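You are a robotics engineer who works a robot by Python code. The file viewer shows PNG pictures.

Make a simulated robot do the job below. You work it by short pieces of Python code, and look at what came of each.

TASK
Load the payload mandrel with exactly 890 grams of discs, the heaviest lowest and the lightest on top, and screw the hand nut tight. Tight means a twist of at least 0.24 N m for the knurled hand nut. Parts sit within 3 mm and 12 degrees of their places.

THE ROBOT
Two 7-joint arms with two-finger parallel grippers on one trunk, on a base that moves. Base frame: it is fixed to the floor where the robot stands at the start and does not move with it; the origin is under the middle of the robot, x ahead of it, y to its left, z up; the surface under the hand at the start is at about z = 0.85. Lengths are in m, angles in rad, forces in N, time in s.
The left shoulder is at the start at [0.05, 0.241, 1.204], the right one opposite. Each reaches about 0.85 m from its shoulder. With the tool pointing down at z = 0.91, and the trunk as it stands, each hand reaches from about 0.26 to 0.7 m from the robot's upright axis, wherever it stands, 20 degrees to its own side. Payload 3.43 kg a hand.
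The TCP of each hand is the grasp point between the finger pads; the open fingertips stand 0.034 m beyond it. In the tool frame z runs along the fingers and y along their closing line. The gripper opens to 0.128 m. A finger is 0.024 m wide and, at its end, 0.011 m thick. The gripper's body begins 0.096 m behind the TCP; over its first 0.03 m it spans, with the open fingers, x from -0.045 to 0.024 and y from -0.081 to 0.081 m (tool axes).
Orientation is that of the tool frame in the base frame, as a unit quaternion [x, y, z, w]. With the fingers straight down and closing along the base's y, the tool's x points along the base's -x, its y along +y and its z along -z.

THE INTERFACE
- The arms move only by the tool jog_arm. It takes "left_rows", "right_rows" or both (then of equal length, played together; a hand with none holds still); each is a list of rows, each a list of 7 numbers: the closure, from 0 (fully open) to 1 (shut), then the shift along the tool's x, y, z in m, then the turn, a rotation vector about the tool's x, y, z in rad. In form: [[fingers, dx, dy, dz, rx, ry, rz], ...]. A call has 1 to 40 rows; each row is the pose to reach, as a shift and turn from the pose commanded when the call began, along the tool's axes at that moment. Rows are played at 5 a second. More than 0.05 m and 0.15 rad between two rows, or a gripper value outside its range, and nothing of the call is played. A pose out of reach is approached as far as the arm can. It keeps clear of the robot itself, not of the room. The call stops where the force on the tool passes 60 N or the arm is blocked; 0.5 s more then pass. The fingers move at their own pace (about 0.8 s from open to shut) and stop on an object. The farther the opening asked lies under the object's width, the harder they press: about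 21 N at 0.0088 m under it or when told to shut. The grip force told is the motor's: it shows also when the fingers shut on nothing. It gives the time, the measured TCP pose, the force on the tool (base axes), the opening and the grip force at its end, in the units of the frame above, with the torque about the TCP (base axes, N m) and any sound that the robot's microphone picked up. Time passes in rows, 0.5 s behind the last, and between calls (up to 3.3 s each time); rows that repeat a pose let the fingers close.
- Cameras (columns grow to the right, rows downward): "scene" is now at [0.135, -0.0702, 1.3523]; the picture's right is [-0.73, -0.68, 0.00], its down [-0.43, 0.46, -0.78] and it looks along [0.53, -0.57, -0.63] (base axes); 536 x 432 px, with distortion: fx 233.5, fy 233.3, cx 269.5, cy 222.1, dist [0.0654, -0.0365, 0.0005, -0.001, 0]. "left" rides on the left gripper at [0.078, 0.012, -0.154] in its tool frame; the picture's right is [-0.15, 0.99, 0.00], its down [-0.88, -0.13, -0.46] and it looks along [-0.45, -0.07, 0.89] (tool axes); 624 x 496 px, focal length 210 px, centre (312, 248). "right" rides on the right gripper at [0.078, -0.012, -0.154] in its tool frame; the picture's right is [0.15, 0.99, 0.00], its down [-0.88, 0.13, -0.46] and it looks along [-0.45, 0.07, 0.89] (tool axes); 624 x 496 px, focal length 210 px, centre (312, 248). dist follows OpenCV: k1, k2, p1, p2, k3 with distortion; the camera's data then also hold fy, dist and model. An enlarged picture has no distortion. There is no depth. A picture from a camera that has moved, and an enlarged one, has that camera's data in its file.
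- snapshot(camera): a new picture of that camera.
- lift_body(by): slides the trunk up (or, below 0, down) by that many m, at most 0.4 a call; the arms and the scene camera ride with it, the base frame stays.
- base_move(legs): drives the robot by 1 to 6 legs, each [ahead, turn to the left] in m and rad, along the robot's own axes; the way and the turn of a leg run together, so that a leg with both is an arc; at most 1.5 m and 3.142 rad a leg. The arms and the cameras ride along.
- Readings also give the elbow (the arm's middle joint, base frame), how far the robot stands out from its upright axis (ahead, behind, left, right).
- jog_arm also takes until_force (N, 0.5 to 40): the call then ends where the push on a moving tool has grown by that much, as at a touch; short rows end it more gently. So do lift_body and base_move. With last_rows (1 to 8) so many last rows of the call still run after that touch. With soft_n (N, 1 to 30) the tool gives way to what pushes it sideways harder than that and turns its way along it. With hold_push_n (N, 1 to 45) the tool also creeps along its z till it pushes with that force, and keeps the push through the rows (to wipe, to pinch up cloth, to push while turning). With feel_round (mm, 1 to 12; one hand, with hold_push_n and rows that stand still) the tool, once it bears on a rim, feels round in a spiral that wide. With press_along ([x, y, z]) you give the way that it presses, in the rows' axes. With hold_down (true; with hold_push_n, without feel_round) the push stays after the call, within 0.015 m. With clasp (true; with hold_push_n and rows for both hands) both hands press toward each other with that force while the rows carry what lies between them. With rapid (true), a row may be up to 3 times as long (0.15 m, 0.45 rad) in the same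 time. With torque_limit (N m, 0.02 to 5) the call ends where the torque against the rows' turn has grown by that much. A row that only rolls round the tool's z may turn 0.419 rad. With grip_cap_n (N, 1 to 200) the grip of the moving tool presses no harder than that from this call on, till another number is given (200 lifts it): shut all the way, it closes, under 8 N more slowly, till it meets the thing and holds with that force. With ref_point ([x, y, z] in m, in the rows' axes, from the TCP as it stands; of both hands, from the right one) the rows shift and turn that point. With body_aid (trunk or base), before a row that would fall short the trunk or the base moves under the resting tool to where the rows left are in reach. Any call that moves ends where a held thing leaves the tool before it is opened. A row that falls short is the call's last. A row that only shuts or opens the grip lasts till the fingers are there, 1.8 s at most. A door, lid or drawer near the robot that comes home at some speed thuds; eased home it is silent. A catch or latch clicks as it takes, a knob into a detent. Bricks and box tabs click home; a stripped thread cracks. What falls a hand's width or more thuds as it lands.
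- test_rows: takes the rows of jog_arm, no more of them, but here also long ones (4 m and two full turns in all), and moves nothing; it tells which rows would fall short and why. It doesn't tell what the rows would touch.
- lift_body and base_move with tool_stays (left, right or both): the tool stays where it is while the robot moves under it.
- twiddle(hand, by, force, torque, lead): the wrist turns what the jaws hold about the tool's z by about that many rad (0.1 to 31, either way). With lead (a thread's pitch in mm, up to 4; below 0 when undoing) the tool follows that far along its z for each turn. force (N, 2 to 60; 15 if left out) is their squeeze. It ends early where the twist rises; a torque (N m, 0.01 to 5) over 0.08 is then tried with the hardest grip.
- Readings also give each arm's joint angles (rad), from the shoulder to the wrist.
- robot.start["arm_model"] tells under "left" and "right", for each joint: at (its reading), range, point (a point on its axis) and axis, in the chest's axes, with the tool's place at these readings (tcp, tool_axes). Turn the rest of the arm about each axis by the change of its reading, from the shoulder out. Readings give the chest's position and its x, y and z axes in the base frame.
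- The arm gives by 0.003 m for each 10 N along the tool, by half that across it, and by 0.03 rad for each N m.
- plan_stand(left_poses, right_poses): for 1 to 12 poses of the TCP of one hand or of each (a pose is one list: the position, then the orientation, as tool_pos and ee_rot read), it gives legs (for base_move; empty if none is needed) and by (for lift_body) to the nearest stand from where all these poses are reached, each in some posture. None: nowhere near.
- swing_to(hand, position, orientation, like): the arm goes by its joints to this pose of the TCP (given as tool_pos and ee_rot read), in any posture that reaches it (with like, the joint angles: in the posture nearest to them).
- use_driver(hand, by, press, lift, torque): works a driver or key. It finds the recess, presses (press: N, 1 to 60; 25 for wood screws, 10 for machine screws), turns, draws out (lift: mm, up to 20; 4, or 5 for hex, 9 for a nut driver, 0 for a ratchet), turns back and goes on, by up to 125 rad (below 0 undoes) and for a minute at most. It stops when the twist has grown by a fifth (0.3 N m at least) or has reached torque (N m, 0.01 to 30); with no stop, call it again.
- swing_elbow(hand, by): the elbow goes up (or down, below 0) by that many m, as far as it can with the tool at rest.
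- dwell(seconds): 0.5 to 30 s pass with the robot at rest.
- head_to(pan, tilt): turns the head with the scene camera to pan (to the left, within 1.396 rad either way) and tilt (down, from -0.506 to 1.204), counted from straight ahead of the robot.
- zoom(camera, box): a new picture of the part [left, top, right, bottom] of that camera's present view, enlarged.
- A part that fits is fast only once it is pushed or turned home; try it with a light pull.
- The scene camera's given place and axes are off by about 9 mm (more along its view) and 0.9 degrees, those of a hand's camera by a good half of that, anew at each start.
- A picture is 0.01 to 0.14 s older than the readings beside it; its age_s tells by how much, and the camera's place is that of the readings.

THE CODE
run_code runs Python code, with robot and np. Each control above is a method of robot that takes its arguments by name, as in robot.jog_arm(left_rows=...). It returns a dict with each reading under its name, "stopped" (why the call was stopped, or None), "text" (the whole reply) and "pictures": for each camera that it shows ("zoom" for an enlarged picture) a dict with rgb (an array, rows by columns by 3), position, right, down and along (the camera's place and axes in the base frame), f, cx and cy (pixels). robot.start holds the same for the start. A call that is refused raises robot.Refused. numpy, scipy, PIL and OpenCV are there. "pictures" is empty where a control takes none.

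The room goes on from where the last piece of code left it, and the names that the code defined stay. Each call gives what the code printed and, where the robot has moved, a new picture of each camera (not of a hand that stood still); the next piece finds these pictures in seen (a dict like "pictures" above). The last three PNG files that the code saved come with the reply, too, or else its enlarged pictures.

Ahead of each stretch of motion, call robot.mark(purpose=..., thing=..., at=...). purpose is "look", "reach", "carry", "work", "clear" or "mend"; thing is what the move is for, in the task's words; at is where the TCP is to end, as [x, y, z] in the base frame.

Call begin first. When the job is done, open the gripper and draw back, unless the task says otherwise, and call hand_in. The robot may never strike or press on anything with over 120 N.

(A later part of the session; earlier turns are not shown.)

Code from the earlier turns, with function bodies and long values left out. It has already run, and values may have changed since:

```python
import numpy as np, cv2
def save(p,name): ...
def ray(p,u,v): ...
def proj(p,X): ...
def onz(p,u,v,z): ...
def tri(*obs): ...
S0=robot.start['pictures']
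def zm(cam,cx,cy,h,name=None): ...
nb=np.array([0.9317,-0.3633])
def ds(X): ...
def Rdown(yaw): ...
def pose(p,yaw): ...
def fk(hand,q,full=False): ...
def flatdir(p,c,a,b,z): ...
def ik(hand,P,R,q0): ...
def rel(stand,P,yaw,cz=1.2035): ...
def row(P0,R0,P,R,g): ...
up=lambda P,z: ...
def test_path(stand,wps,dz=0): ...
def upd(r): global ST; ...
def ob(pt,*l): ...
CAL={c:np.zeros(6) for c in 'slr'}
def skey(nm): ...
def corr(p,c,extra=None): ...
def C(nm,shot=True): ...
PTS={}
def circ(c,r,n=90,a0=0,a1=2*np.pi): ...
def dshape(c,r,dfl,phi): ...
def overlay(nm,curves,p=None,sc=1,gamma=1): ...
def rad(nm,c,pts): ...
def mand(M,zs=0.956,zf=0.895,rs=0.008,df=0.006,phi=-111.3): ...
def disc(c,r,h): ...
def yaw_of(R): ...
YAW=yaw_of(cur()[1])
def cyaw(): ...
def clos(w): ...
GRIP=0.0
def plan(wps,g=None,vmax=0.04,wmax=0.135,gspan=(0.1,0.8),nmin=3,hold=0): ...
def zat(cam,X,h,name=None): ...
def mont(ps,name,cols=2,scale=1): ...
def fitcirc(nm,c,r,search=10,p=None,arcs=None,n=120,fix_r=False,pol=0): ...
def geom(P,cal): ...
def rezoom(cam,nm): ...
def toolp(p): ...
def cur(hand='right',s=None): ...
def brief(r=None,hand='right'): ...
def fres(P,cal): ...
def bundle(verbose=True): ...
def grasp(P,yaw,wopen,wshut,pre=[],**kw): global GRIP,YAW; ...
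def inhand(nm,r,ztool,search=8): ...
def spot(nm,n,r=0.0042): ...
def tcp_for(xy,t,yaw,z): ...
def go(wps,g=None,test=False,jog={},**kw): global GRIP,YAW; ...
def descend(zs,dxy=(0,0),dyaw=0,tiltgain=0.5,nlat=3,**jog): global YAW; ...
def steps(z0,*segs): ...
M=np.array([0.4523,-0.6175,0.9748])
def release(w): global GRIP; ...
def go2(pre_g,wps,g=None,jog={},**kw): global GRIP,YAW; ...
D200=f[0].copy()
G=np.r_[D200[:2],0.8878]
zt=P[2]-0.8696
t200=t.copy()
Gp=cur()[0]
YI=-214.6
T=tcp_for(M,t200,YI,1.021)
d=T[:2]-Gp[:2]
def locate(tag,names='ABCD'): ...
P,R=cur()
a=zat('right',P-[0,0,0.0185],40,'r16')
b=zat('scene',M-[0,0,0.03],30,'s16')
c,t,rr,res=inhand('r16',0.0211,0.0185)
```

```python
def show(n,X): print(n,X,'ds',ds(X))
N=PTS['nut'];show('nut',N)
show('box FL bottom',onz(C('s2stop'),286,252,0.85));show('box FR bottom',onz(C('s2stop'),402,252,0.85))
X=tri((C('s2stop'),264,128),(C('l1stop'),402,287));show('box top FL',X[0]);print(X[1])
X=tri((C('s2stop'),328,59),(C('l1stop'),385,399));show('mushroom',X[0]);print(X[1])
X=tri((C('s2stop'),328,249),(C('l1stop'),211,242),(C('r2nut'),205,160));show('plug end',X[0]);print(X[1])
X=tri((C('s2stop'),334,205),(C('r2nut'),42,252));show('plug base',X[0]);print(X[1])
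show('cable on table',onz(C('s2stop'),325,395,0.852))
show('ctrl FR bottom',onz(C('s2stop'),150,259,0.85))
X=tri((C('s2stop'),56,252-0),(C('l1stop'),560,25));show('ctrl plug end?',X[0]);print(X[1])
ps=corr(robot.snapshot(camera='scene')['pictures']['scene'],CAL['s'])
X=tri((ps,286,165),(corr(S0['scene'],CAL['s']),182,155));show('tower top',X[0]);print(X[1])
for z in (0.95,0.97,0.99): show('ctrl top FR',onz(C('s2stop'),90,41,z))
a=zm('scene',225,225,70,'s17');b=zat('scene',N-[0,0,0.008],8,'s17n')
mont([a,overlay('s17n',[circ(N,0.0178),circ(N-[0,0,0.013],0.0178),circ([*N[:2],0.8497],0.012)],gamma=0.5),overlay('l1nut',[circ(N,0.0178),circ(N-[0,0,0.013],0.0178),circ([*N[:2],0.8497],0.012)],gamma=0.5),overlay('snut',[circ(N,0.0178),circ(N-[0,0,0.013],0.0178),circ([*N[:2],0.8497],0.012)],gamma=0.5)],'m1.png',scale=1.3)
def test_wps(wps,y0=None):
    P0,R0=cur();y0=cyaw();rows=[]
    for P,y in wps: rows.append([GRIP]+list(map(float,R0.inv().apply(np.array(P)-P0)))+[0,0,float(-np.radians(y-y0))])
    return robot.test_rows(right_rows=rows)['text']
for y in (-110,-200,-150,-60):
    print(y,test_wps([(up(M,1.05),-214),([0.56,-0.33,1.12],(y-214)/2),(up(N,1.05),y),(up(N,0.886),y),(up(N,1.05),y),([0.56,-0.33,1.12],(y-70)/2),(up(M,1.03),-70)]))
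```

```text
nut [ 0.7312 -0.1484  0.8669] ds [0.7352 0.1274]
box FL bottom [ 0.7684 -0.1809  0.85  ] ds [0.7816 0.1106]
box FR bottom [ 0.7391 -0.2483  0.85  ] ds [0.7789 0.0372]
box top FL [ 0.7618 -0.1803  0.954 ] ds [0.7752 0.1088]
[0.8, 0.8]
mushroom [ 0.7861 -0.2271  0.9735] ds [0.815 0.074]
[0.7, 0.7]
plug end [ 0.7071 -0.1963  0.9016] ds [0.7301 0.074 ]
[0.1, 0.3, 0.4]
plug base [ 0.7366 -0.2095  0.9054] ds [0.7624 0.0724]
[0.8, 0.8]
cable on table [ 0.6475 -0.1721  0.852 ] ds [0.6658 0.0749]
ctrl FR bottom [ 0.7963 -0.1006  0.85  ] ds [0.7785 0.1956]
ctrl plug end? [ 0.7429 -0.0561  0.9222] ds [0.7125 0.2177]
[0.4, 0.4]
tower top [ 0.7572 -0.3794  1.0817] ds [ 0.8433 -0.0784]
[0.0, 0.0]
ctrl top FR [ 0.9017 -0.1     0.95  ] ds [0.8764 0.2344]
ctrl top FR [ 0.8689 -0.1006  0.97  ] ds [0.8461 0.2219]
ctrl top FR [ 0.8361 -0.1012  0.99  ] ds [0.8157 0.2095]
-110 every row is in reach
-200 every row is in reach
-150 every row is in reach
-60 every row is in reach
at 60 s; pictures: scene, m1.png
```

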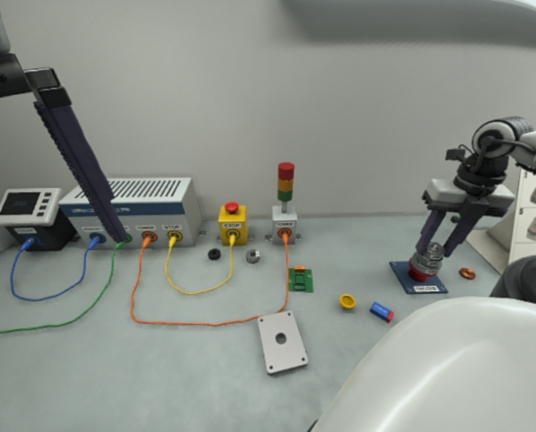

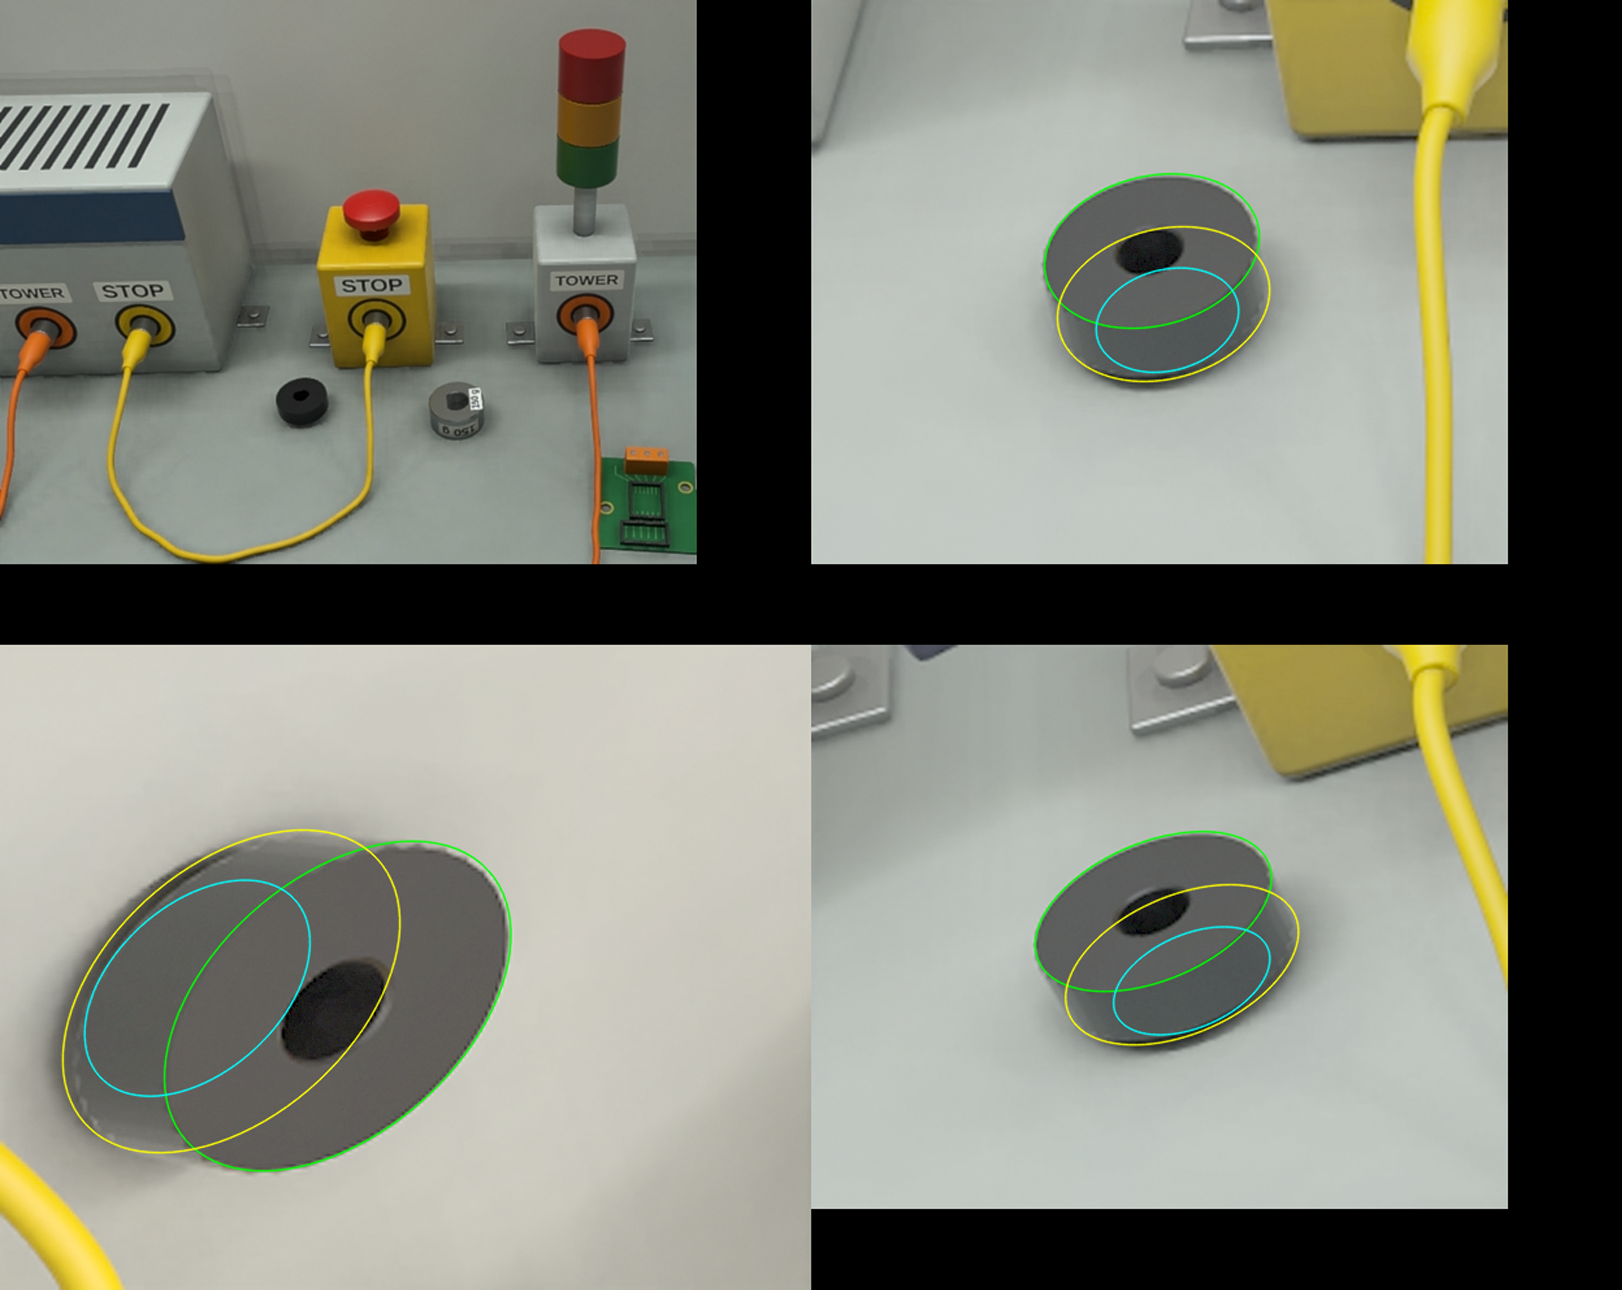

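```python
P=cur()[0];d=N[:2]-P[:2];inw=-nb
robot.mark(purpose='reach',thing='hand nut',at=[float(N[0]),float(N[1]),0.888])
r=go2(clos(0.060),[(np.r_[P[:2],1.015],-214),(np.r_[P[:2]+0.1*d,1.052],-204),(np.r_[P[:2]+0.5*d+0.035*inw,1.06],-150),(np.r_[P[:2]+0.9*d+0.02*inw,1.035],-98),(np.r_[N[:2],0.985],-91),(np.r_[N[:2],0.955],-91)],vmax=0.036,g=clos(0.054),gspan=(0.3,0.7),hold=1)
print(r['right_elbow'],r['trunk travel left (down, up)'])
a=zat('right',N,24,'r18');b=zat('scene',N+[0,0,0.09],60,'s18')
f=fitcirc('r18',N,0.0175,search=25,pol=1,arcs=[(200,340)]);print(f,(f[0]-N)*1000)
mont([overlay('r18',[circ(N,0.0175),circ(N,0.0056)],gamma=0.45),b],'m1.png',scale=1.4)
mont([zat('scene',M-[0,0,0.035],28,'s18m')],'m2.png',scale=1.4)
```

```text
t 65.3 stop: None | P [ 0.7302 -0.1478  0.9533] yaw -91.07 zaxis [ 0.0012 -0.0023 -1.    ] F [-0.3, 0.0, 0.2] T [0.02, -0.02, 0.01] w 0.0535 g 0.1 q [1.379, 0.688, -1.286, 1.178, -1.772, 1.663, -0.663] read [0.7317, -0.1458, 0.9522]
[0.5265, -0.367, 1.1636] [-0.377, 0.024]
(array([ 0.7309, -0.1478,  0.8669]), np.float64(0.01757525931914819), 2.4981552392807152e-05, array([309.5776, 242.3603])) [-0.386   0.6001  0.    ]
at 65 s; pictures: scene, right, m1.png, m2.png
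```

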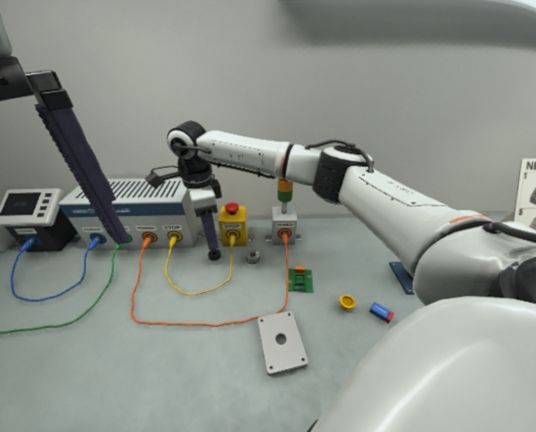

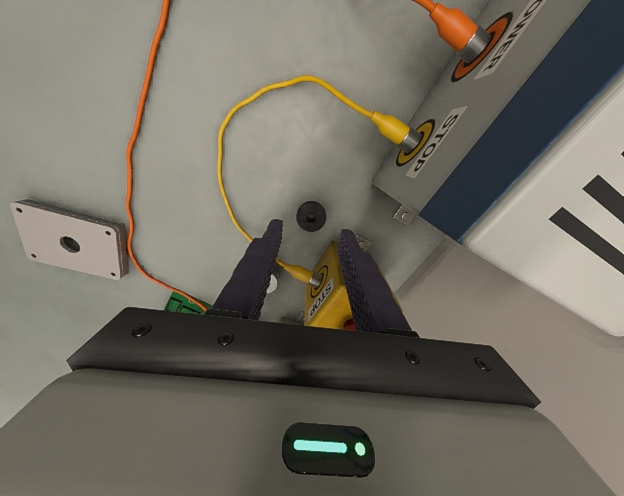

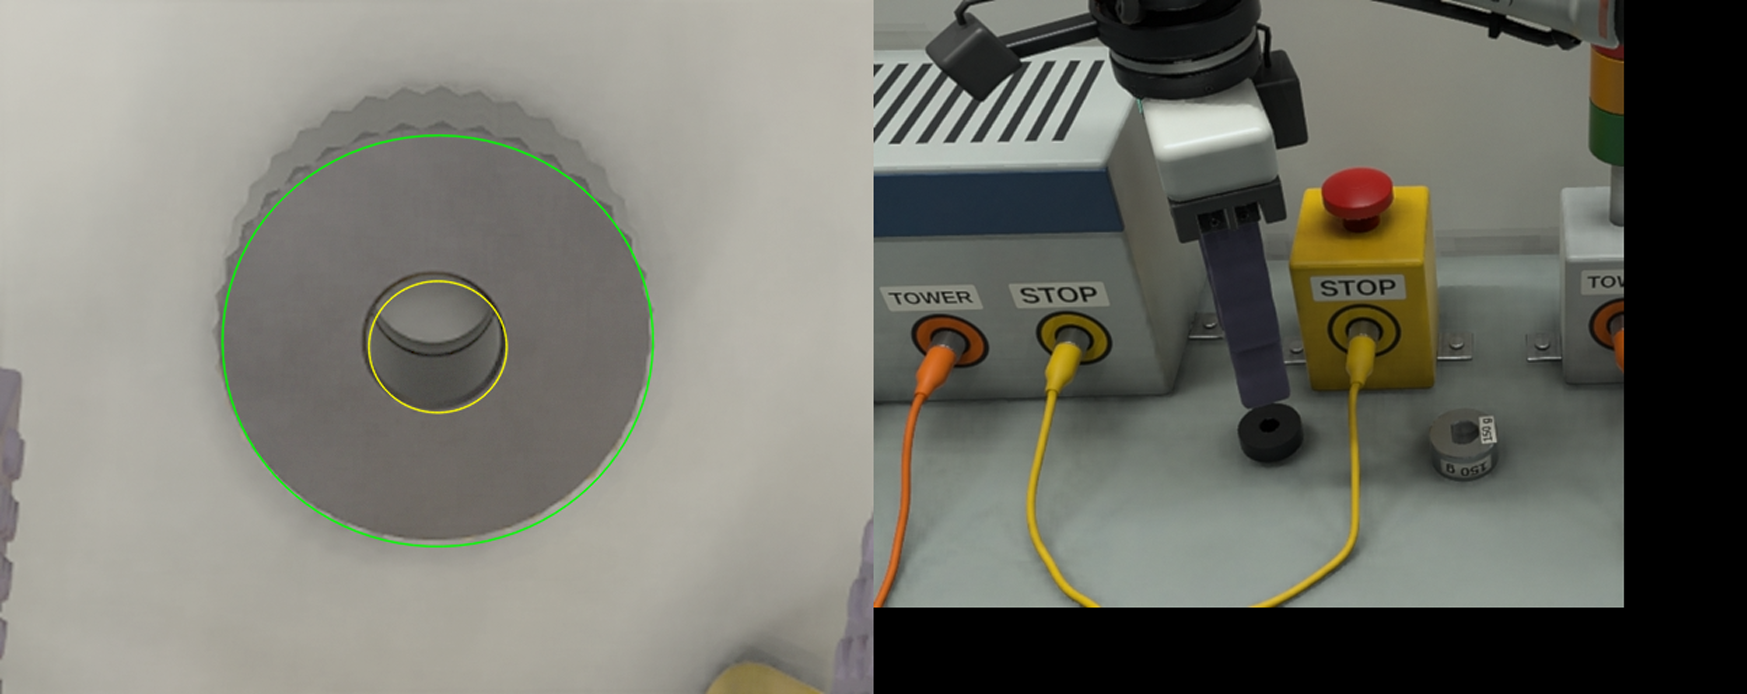

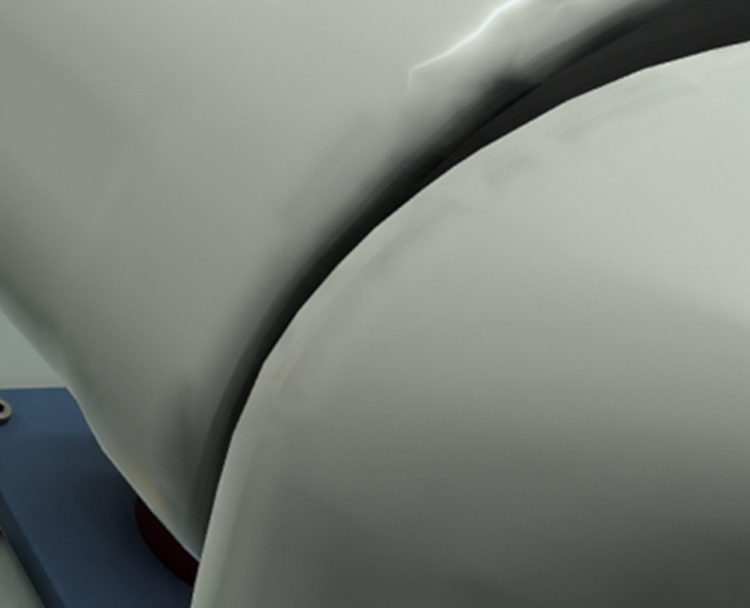

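```python
pr=corr(robot.snapshot(camera='right')['pictures']['right'],CAL['r'])
X=tri((pr,464,241),(C('s18'),168.6,120));show('ctrl top corner',X[0]);print(X[1])
P,R=cur();Gn=np.r_[0.7309,-0.1478,0.8868]
for nm,Q in (('ctrl corner',X[0]),('mushroom',[0.7861,-0.2271,0.9735]),('box corner',[0.7618,-0.1803,0.954]),('plug',[0.7366,-0.2095,0.9054])):
    print(nm,R.inv().apply(np.array(Q)-Gn))
print(fitcirc('r18',f[0],0.0058,search=6))
```

```text
ctrl top corner [ 0.7998 -0.1016  1.0106] ds [0.7821 0.1959]
[0.8, 0.8]
ctrl corner [ 0.0472  0.0682 -0.1238]
mushroom [-0.0785  0.0568 -0.0864]
box corner [-0.0321  0.0316 -0.0671]
plug [-0.0616  0.0069 -0.0185]
(array([ 0.7308, -0.1479,  0.8669]), np.float64(0.005892401982949358), 2.7110254078845097e-05, array([309.3354, 243.2367]))
at 65 s; pictures: none, as the robot has not moved
```

```python
G=np.r_[0.7308,-0.1479,0.8885]
grasp(G,-91.05,0.054,0.0,vmax=0.016)
P,R=cur();zt=P[2]-0.8669
a=zat('right',P-[0,0,zt],32,'r19')
c,t,rr,res=inhand('r19',0.0058,zt,search=20);print(c,t,rr,res)
mont([overlay('r19',[circ(c,0.0175),circ(c,rr)],gamma=0.45)],'m1.png',scale=1.4)
```

```text
t 67.9 stop: None | P [ 0.7315 -0.15    0.8878] yaw -91.13 zaxis [ 0.0009 -0.0008 -1.    ] F [-0.2, -0.3, 0.6] T [-0.01, -0.02, -0.01] w 0.0344 g 21.1 q [1.278, 0.672, -1.316, 1.131, -1.808, 1.536, -0.688] read [0.7328, -0.148, 0.887]
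[ 0.7315 -0.148   0.8669] [ 0.0021 -0.      0.0209] 0.005829152596188314 5.5555844507102804e-05
at 68 s; pictures: scene, right, m1.png
```

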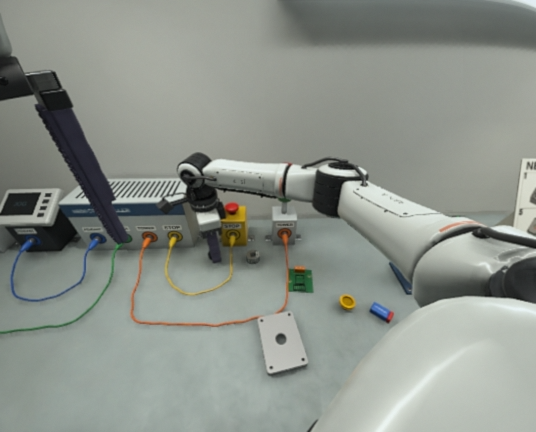

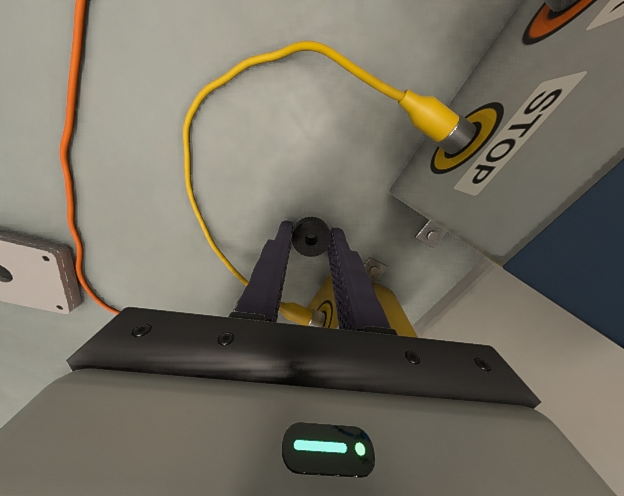

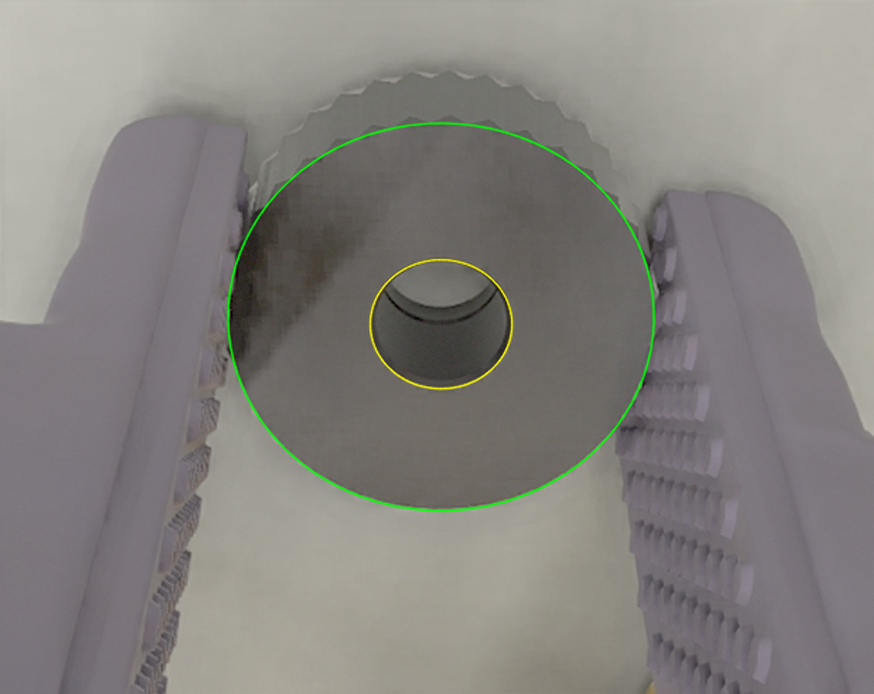

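```python
tn=t.copy();Gp=cur()[0];YI=-40
M=np.array([0.4521,-0.6173,0.9748])
T=tcp_for(M,tn,YI,1.0185);d=T[:2]-Gp[:2]
robot.mark(purpose='carry',thing='hand nut',at=[float(T[0]),float(T[1]),1.011])
r=go([(np.r_[Gp[:2],0.96],-91.1),(np.r_[Gp[:2]+0.05*d+0.015*inw,1.03],-89),(np.r_[Gp[:2]+0.5*d+0.035*inw,1.065],-66),(np.r_[Gp[:2]+0.93*d,1.055],-43),(np.r_[T[:2],1.035],YI),(T,YI)],vmax=0.034,hold=1)
P,R=cur()
a=zat('right',P-[0,0,0.021],40,'r20');b=zat('scene',M+[0,0,0.0],22,'s20')
c,t,rr,res=inhand('r20',0.0058,0.0209,search=20);print(c,t,rr,res,(c-M)*1000)
mont([overlay('r20',[circ(c,0.0175),circ(c,rr),circ([*M[:2],0.9603],0.0211),circ([*M[:2],0.94],0.0241),circ(M,0.004)],gamma=0.6),b],'m1.png',scale=1.4)
mont(locate('r20'),'m2.png')
print([l for l in r['text'].split('\n') if 'allow' in l])
```

```text
t 73.0 stop: None | P [ 0.4553 -0.6172  1.0189] yaw -39.79 zaxis [-0.0008  0.0013 -1.    ] F [0.1, -1.2, -2.5] T [0.02, -0.02, -0.01] w 0.0344 g 20.7 q [1.395, 2.3, -1.368, 1.878, -1.436, 1.602, -2.429] read [0.4556, -0.617, 1.0182]
[ 0.4537 -0.6159  0.998 ] [ 0.0021 -0.0001  0.0209] 0.00583653256858641 4.3967807994827086e-05 [ 1.5865  1.4348 23.1967]
A [0.11 1.45] 3.6 0.043
B [0.21 1.65] 3.57 0.041
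C [ 4.61 -1.52] 3.28 0.194
["right joints allow a turn about the tool's z of: [5.934, -0.524]"]
at 73 s; pictures: scene, right, m1.png, m2.png
```

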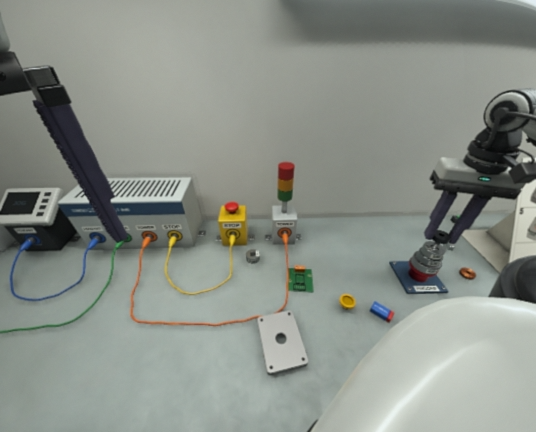

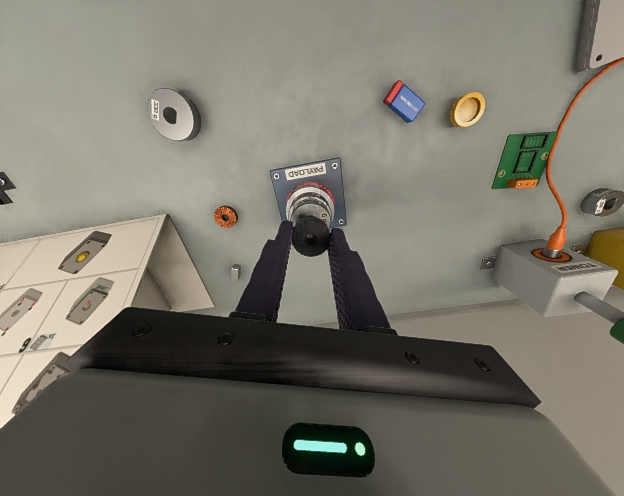

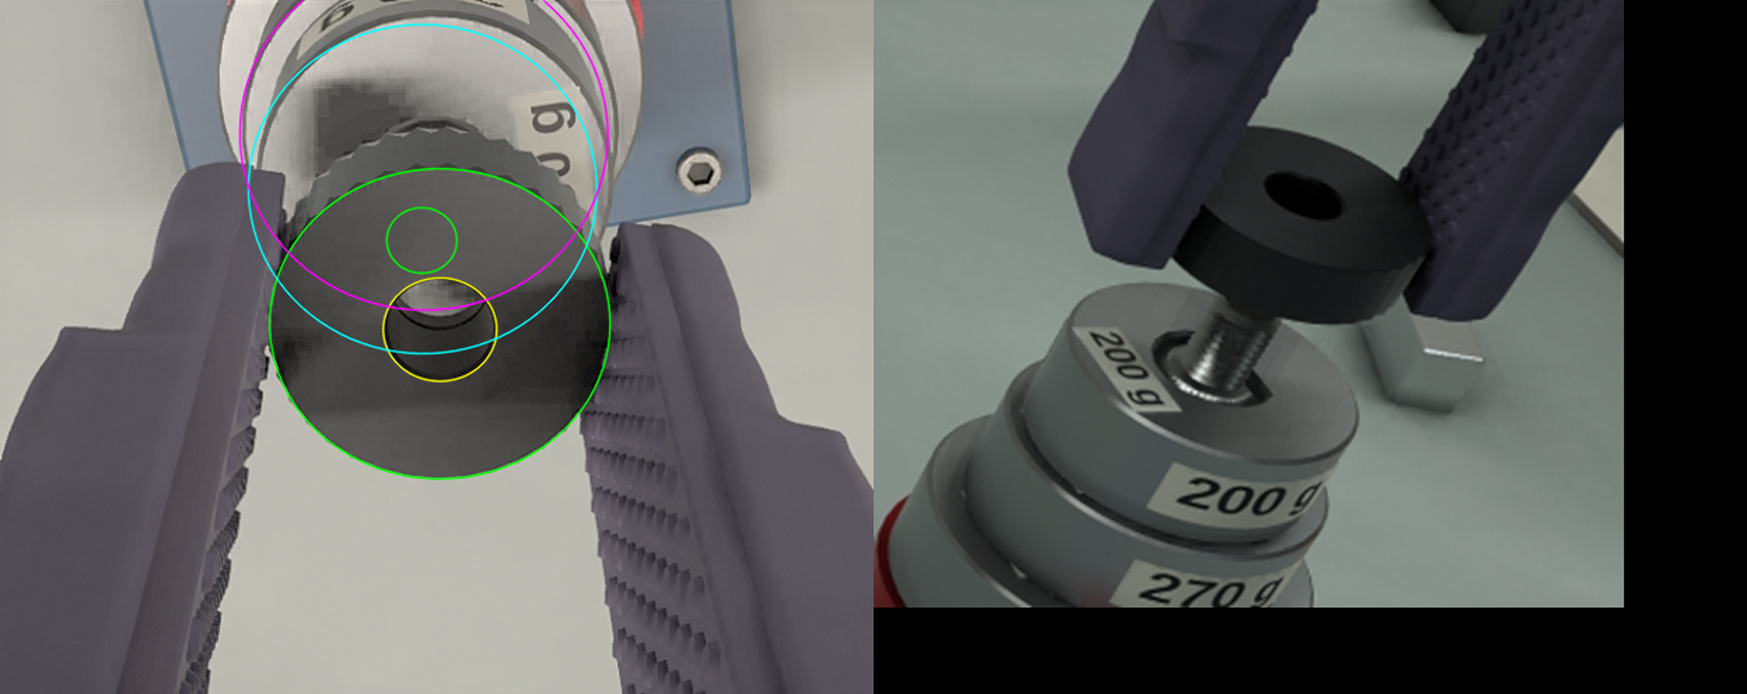

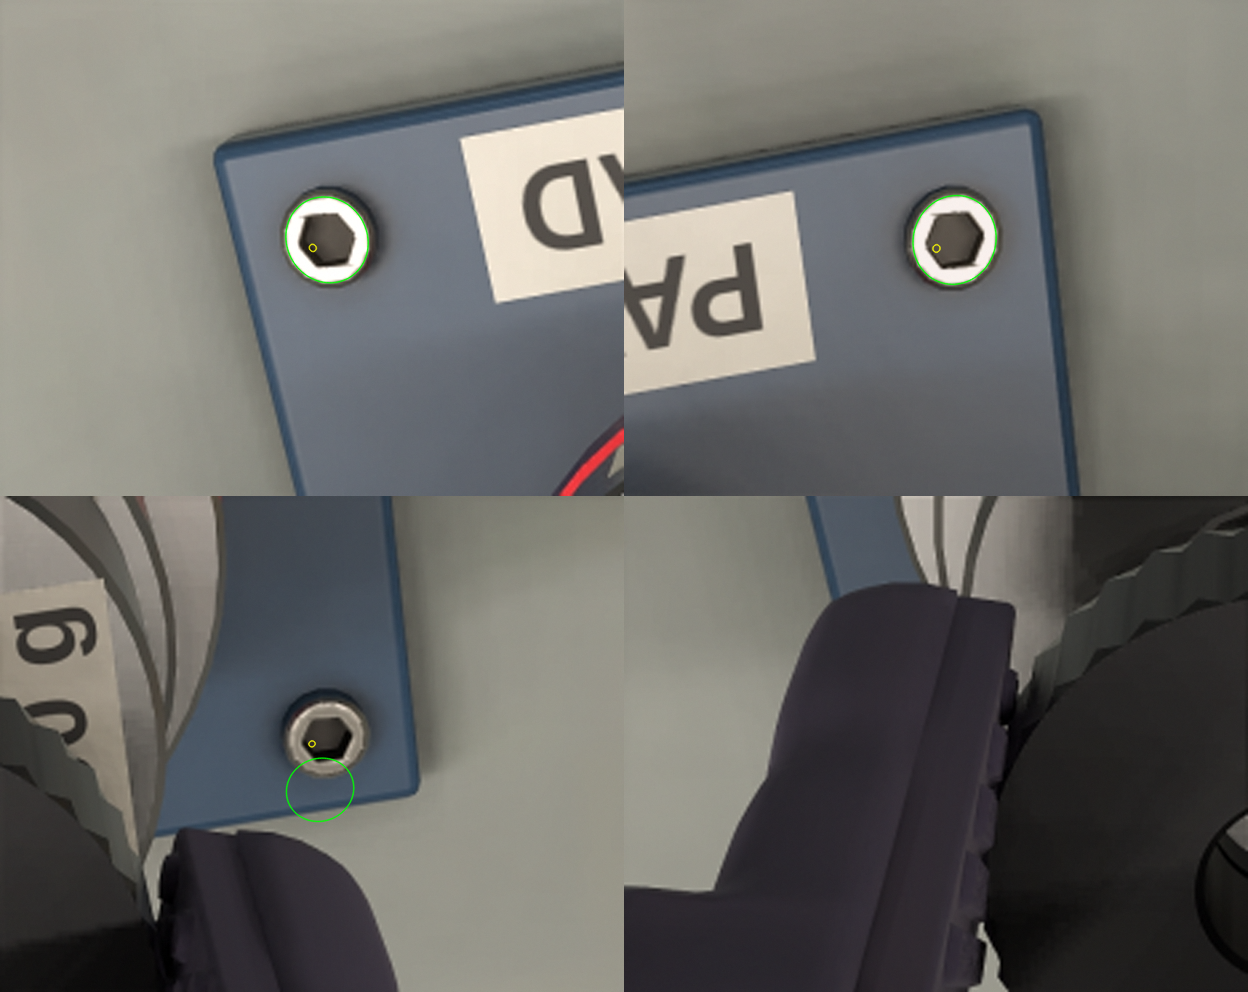

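```python
r=descend(steps(1.0189,(1.016,0.001),(1.004,0.0008)),dxy=(-0.0013,-0.0001),dyaw=0,nlat=2,tiltgain=0.0,until_force=3.5)
P,R=cur()
a=zat('right',P-[0,0,0.021],24,'r21');b=zat('scene',M+[0,0,0.0],22,'s21')
c,t,rr,res=inhand('r21',0.0058,0.0209,search=20);print(c,t,rr,res,(c-M)*1000)
mont([overlay('r21',[circ(c,0.0175)],gamma=0.5),overlay('s21',[],gamma=0.7)],'m1.png',scale=1.4)
_=locate('r21','AB')
```

```text
t 75.9 stop: stopped in row 12 (right hand): the force on the tool changed by as much as was asked; the commanded pose now lies on the row's line, as far along as the tool got | P [ 0.4545 -0.6183  1.0129] yaw -39.78 zaxis [-0.0009  0.0011 -1.    ] F [-0.4, 0.2, 0.3] T [-0.01, 0.0, 0.03] w 0.0344 g 21.1 q [1.395, 2.302, -1.391, 1.883, -1.443, 1.581, -2.428] read [0.4545, -0.6167, 1.0123]
[ 0.4529 -0.6169  0.992 ] [ 0.0021 -0.      0.0209] 0.00588219623843696 1.412887218610586e-05 [ 0.7881  0.3862 17.1961]
A [-0.08 -0.13] 3.61 0.042
B [0.03 0.4 ] 3.59 0.04
at 76 s; pictures: scene, right, m1.png
```

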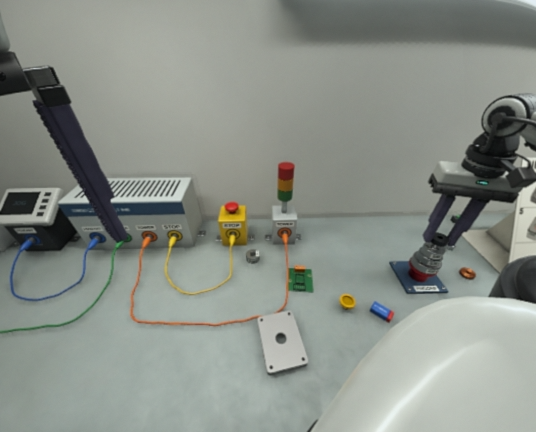

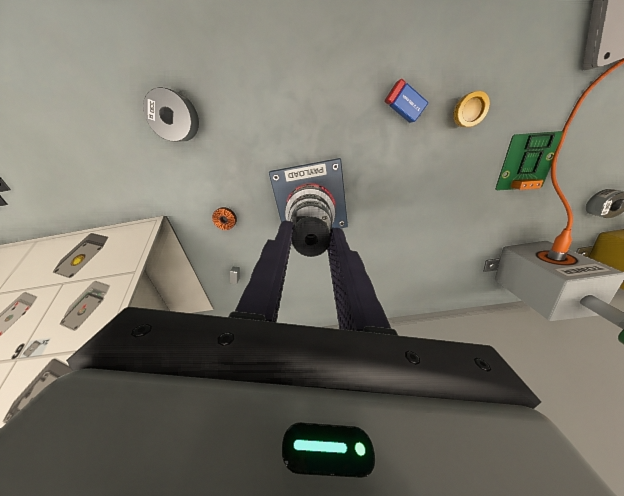

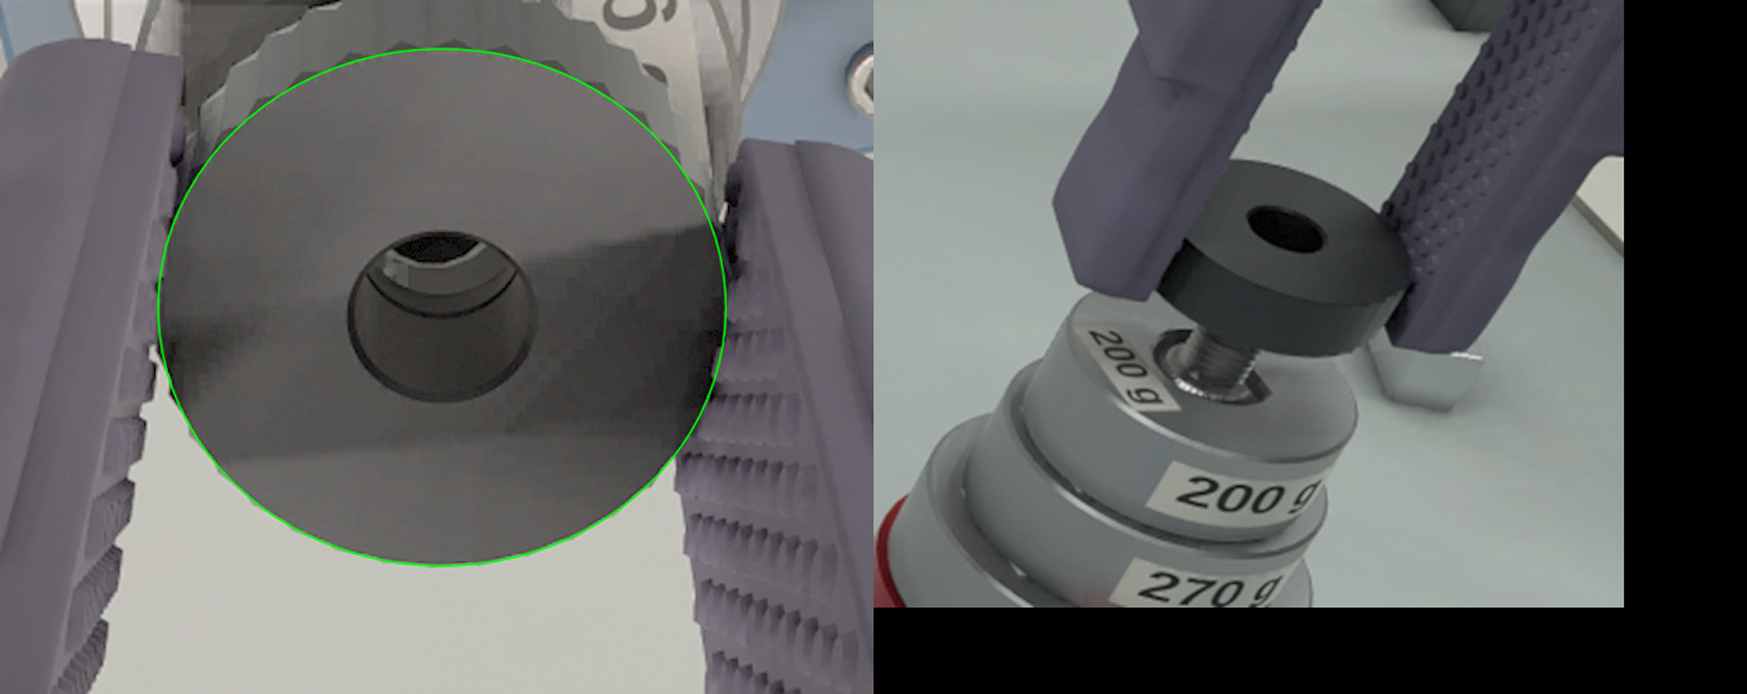

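```python
a=zat('right',c-[0,0,0.010],8,'r21b')
p=C('r21b',False)
mont([overlay('r21b',[],p=p,gamma=0.4,sc=1),overlay('r21b',[circ(c-[0,0,0.017],0.0052),circ(c-[0,0,0.017],0.0039),circ(c-[0,0,0.012],0.0052),circ(c,0.0058)],p=p,gamma=0.4)],'m1.png',scale=1.4)
```

```text
at 76 s; pictures: m1.png
```

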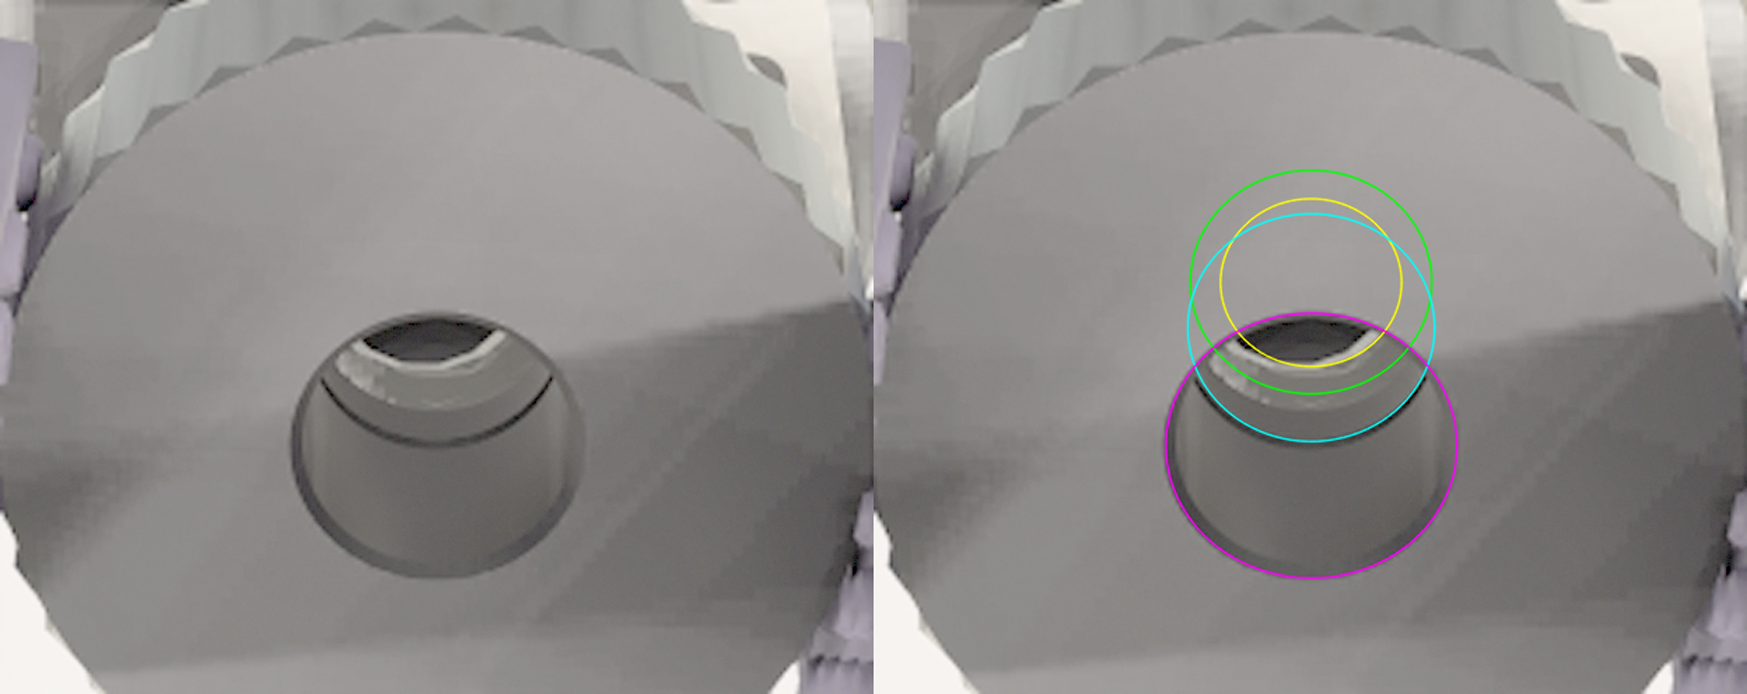

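```python
robot.mark(purpose='work',thing='hand nut (start the thread)',at=[0.4535,-0.6175,1.010])
P0,R0=cur()
n=38;k=np.arange(n)+0.5;v=np.minimum(1,np.minimum(k,n-k)/1.5);ang=5.3*np.cumsum(v)/v.sum()
rows=[[1.0,0.0002*min(1,(i+1)/2),-0.0005*min(1,(i+1)/2),0,0,0,float(a)] for i,a in enumerate(ang)]
print(np.diff(ang).max())
try:
    r=upd(robot.jog_arm(right_rows=rows,hold_push_n=5,ref_point=[0.0021,0,0.021],torque_limit=0.2))
    YAW=YAW-np.degrees(5.3);brief(r);print(r['text'])
    P,R=cur()
    a=zat('right',P-[0,0,0.021],24,'r22');b=zat('scene',M+[0,0,0.0],22,'s22')
    c,t,rr,res=inhand('r22',0.0058,0.0209,search=20);print(c,t,rr,res,(c-M)*1000)
    mont([overlay('r22',[circ(c,0.0175)],gamma=0.5),overlay('s22',[],gamma=0.7)],'m1.png',scale=1.4)
except robot.Refused as e: print('refused',e)
```

```text
0.14454545454545498
t 83.8 stop: None | P [ 0.4539 -0.6159  1.0033] yaw 16.21 zaxis [ 0.0019  0.0027 -1.    ] F [-3.7, 0.5, 4.8] T [0.02, -0.04, 0.02] w 0.0344 g 20.6 q [0.571, 2.438, -1.299, 1.89, -0.934, 0.976, 2.642] read [0.4535, -0.6156, 1.0022]
clock: 83.8
left_tool_pos: [0.4292, 0.0222, 1.231]
left_ee_rot: [-0.214, 0.977, 0.001, 0.0]
left_contact_force: [-0.2, -0.4, -0.2]
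left_ft_torque: [0.0, 0.0, -0.01]
left_gripper_width: 0.1281
left_grip_force: 0.0
left_joint angles: [2.152, 0.091, -1.435, 1.382, -1.019, 1.836, -1.735]
left_elbow: [0.2559, 0.2509, 1.3766]
right_tool_pos: [0.4535, -0.6156, 1.0022]
right_ee_rot: [-0.142, 0.99, 0.001, 0.0]
right_contact_force: [-3.7, 0.5, 4.8]
right_ft_torque: [0.02, -0.04, 0.02]
right_gripper_width: 0.0344
right_grip_force: 20.6
right_joint angles: [0.571, 2.438, -1.299, 1.89, -0.934, 0.976, 2.642]
right_elbow: [0.2098, -0.5488, 1.3947]
right joints allow a turn about the tool's z of: [0.873, -5.76]
trunk travel left (down, up): [-0.376, 0.025]
robot x, y, heading: [0.0784, -0.1043, 0.432]
stands out: [0.416, 0.28, 0.31, 0.688]
chest position: [0.0797, -0.1043, 1.204]
chest axes: [[0.9095, 0.4156, 0.0004], [-0.4156, 0.9095, -0.0007], [-0.0006, 0.0005, 1.0]]
head pan, tilt: [-0.824, 0.681]
[ 0.4519 -0.6164  0.9824] [ 0.0021 -0.      0.0209] 0.005883263470421593 5.566247899525811e-06 [-0.19    0.9074  7.6276]
at 84 s; pictures: scene, right, m1.png
```

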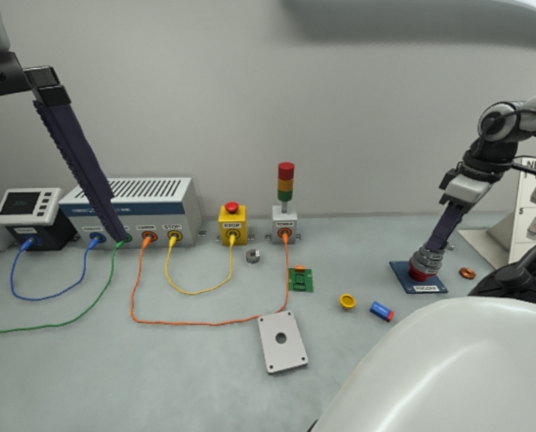

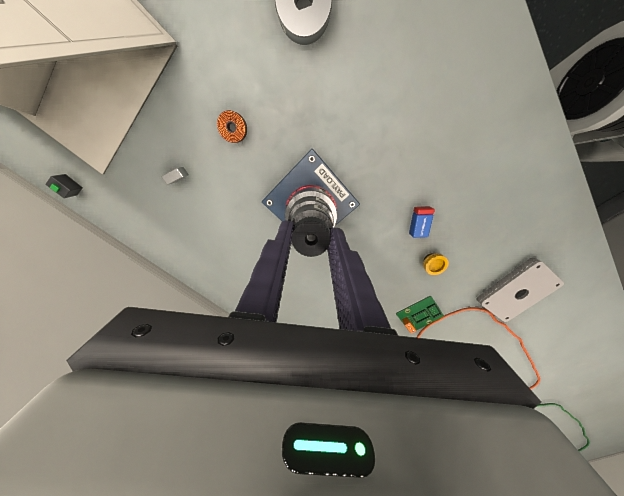

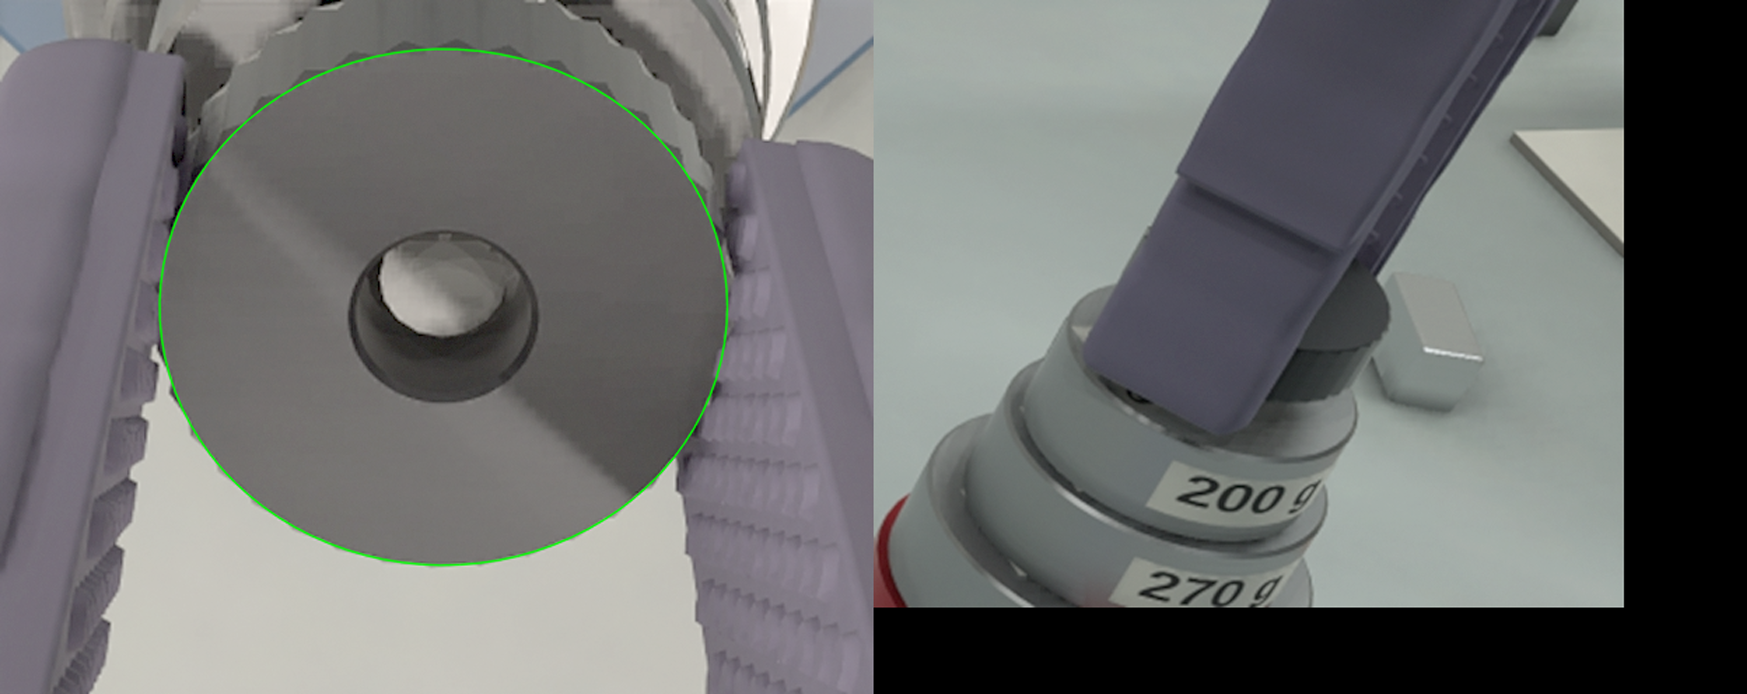

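```python
robot.mark(purpose='work',thing='hand nut (screw down and tighten)',at=[0.4521,-0.6172,0.998])
g=clos(0.045);sh=[0.0025,0.0,-0.002]
n=14;k=np.arange(n)+0.5;v=np.minimum(1,np.minimum(k,n-k)/1.5);ang=-4.8*np.cumsum(v)/v.sum()
rows=[[g,0,0,-0.001,0,0,0],[g,*sh,0,0,0]]+[[g,*sh,0,0,float(a)] for a in ang]
print(robot.test_rows(right_rows=rows)['text'])
r=upd(robot.jog_arm(right_rows=rows));GRIP=g;YAW+=np.degrees(4.8);brief(r)
P,R=cur()
a=zat('right',P-[0,0,0.021],28,'r23');b=zat('scene',M+[0,0,0.0],22,'s23')
c,t,rr,res=inhand('r23',0.0058,P[2]-0.9824,search=20);print(c,t,rr,res,(c-M)*1000)
print(fitcirc('r23',c,0.0175,search=8,p=C('r23',False)))
mont([overlay('r23',[circ(c,0.0175),circ(c,rr)],gamma=0.5),overlay('s23',[circ([*M[:2],0.9824],0.0175),circ([*M[:2],0.9603],0.0211)],gamma=0.7)],'m1.png',scale=1.4)
```

```text
every row is in reach
t 88.4 stop: None | P [ 0.4528 -0.617   1.0025] yaw -68.44 zaxis [ 0.0009  0.002  -1.    ] F [0.2, 0.4, 0.8] T [-0.04, 0.01, 0.01] w 0.0452 g 0.0 q [1.241, 2.328, -1.391, 1.895, -1.375, 1.438, -1.944] read [0.4533, -0.6163, 1.0036]
[ 0.452  -0.6159  0.9824] [ 0.0013 -0.0004  0.0201] 0.0057497068746035955 7.015701161231912e-05 [-0.1225  1.3729  7.6   ]
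(array([ 0.4519, -0.6159,  0.9824]), np.float64(0.017383215340169383), 7.078477916927853e-05, array([310.0692, 239.0929]))
at 88 s; pictures: scene, right, m1.png
```

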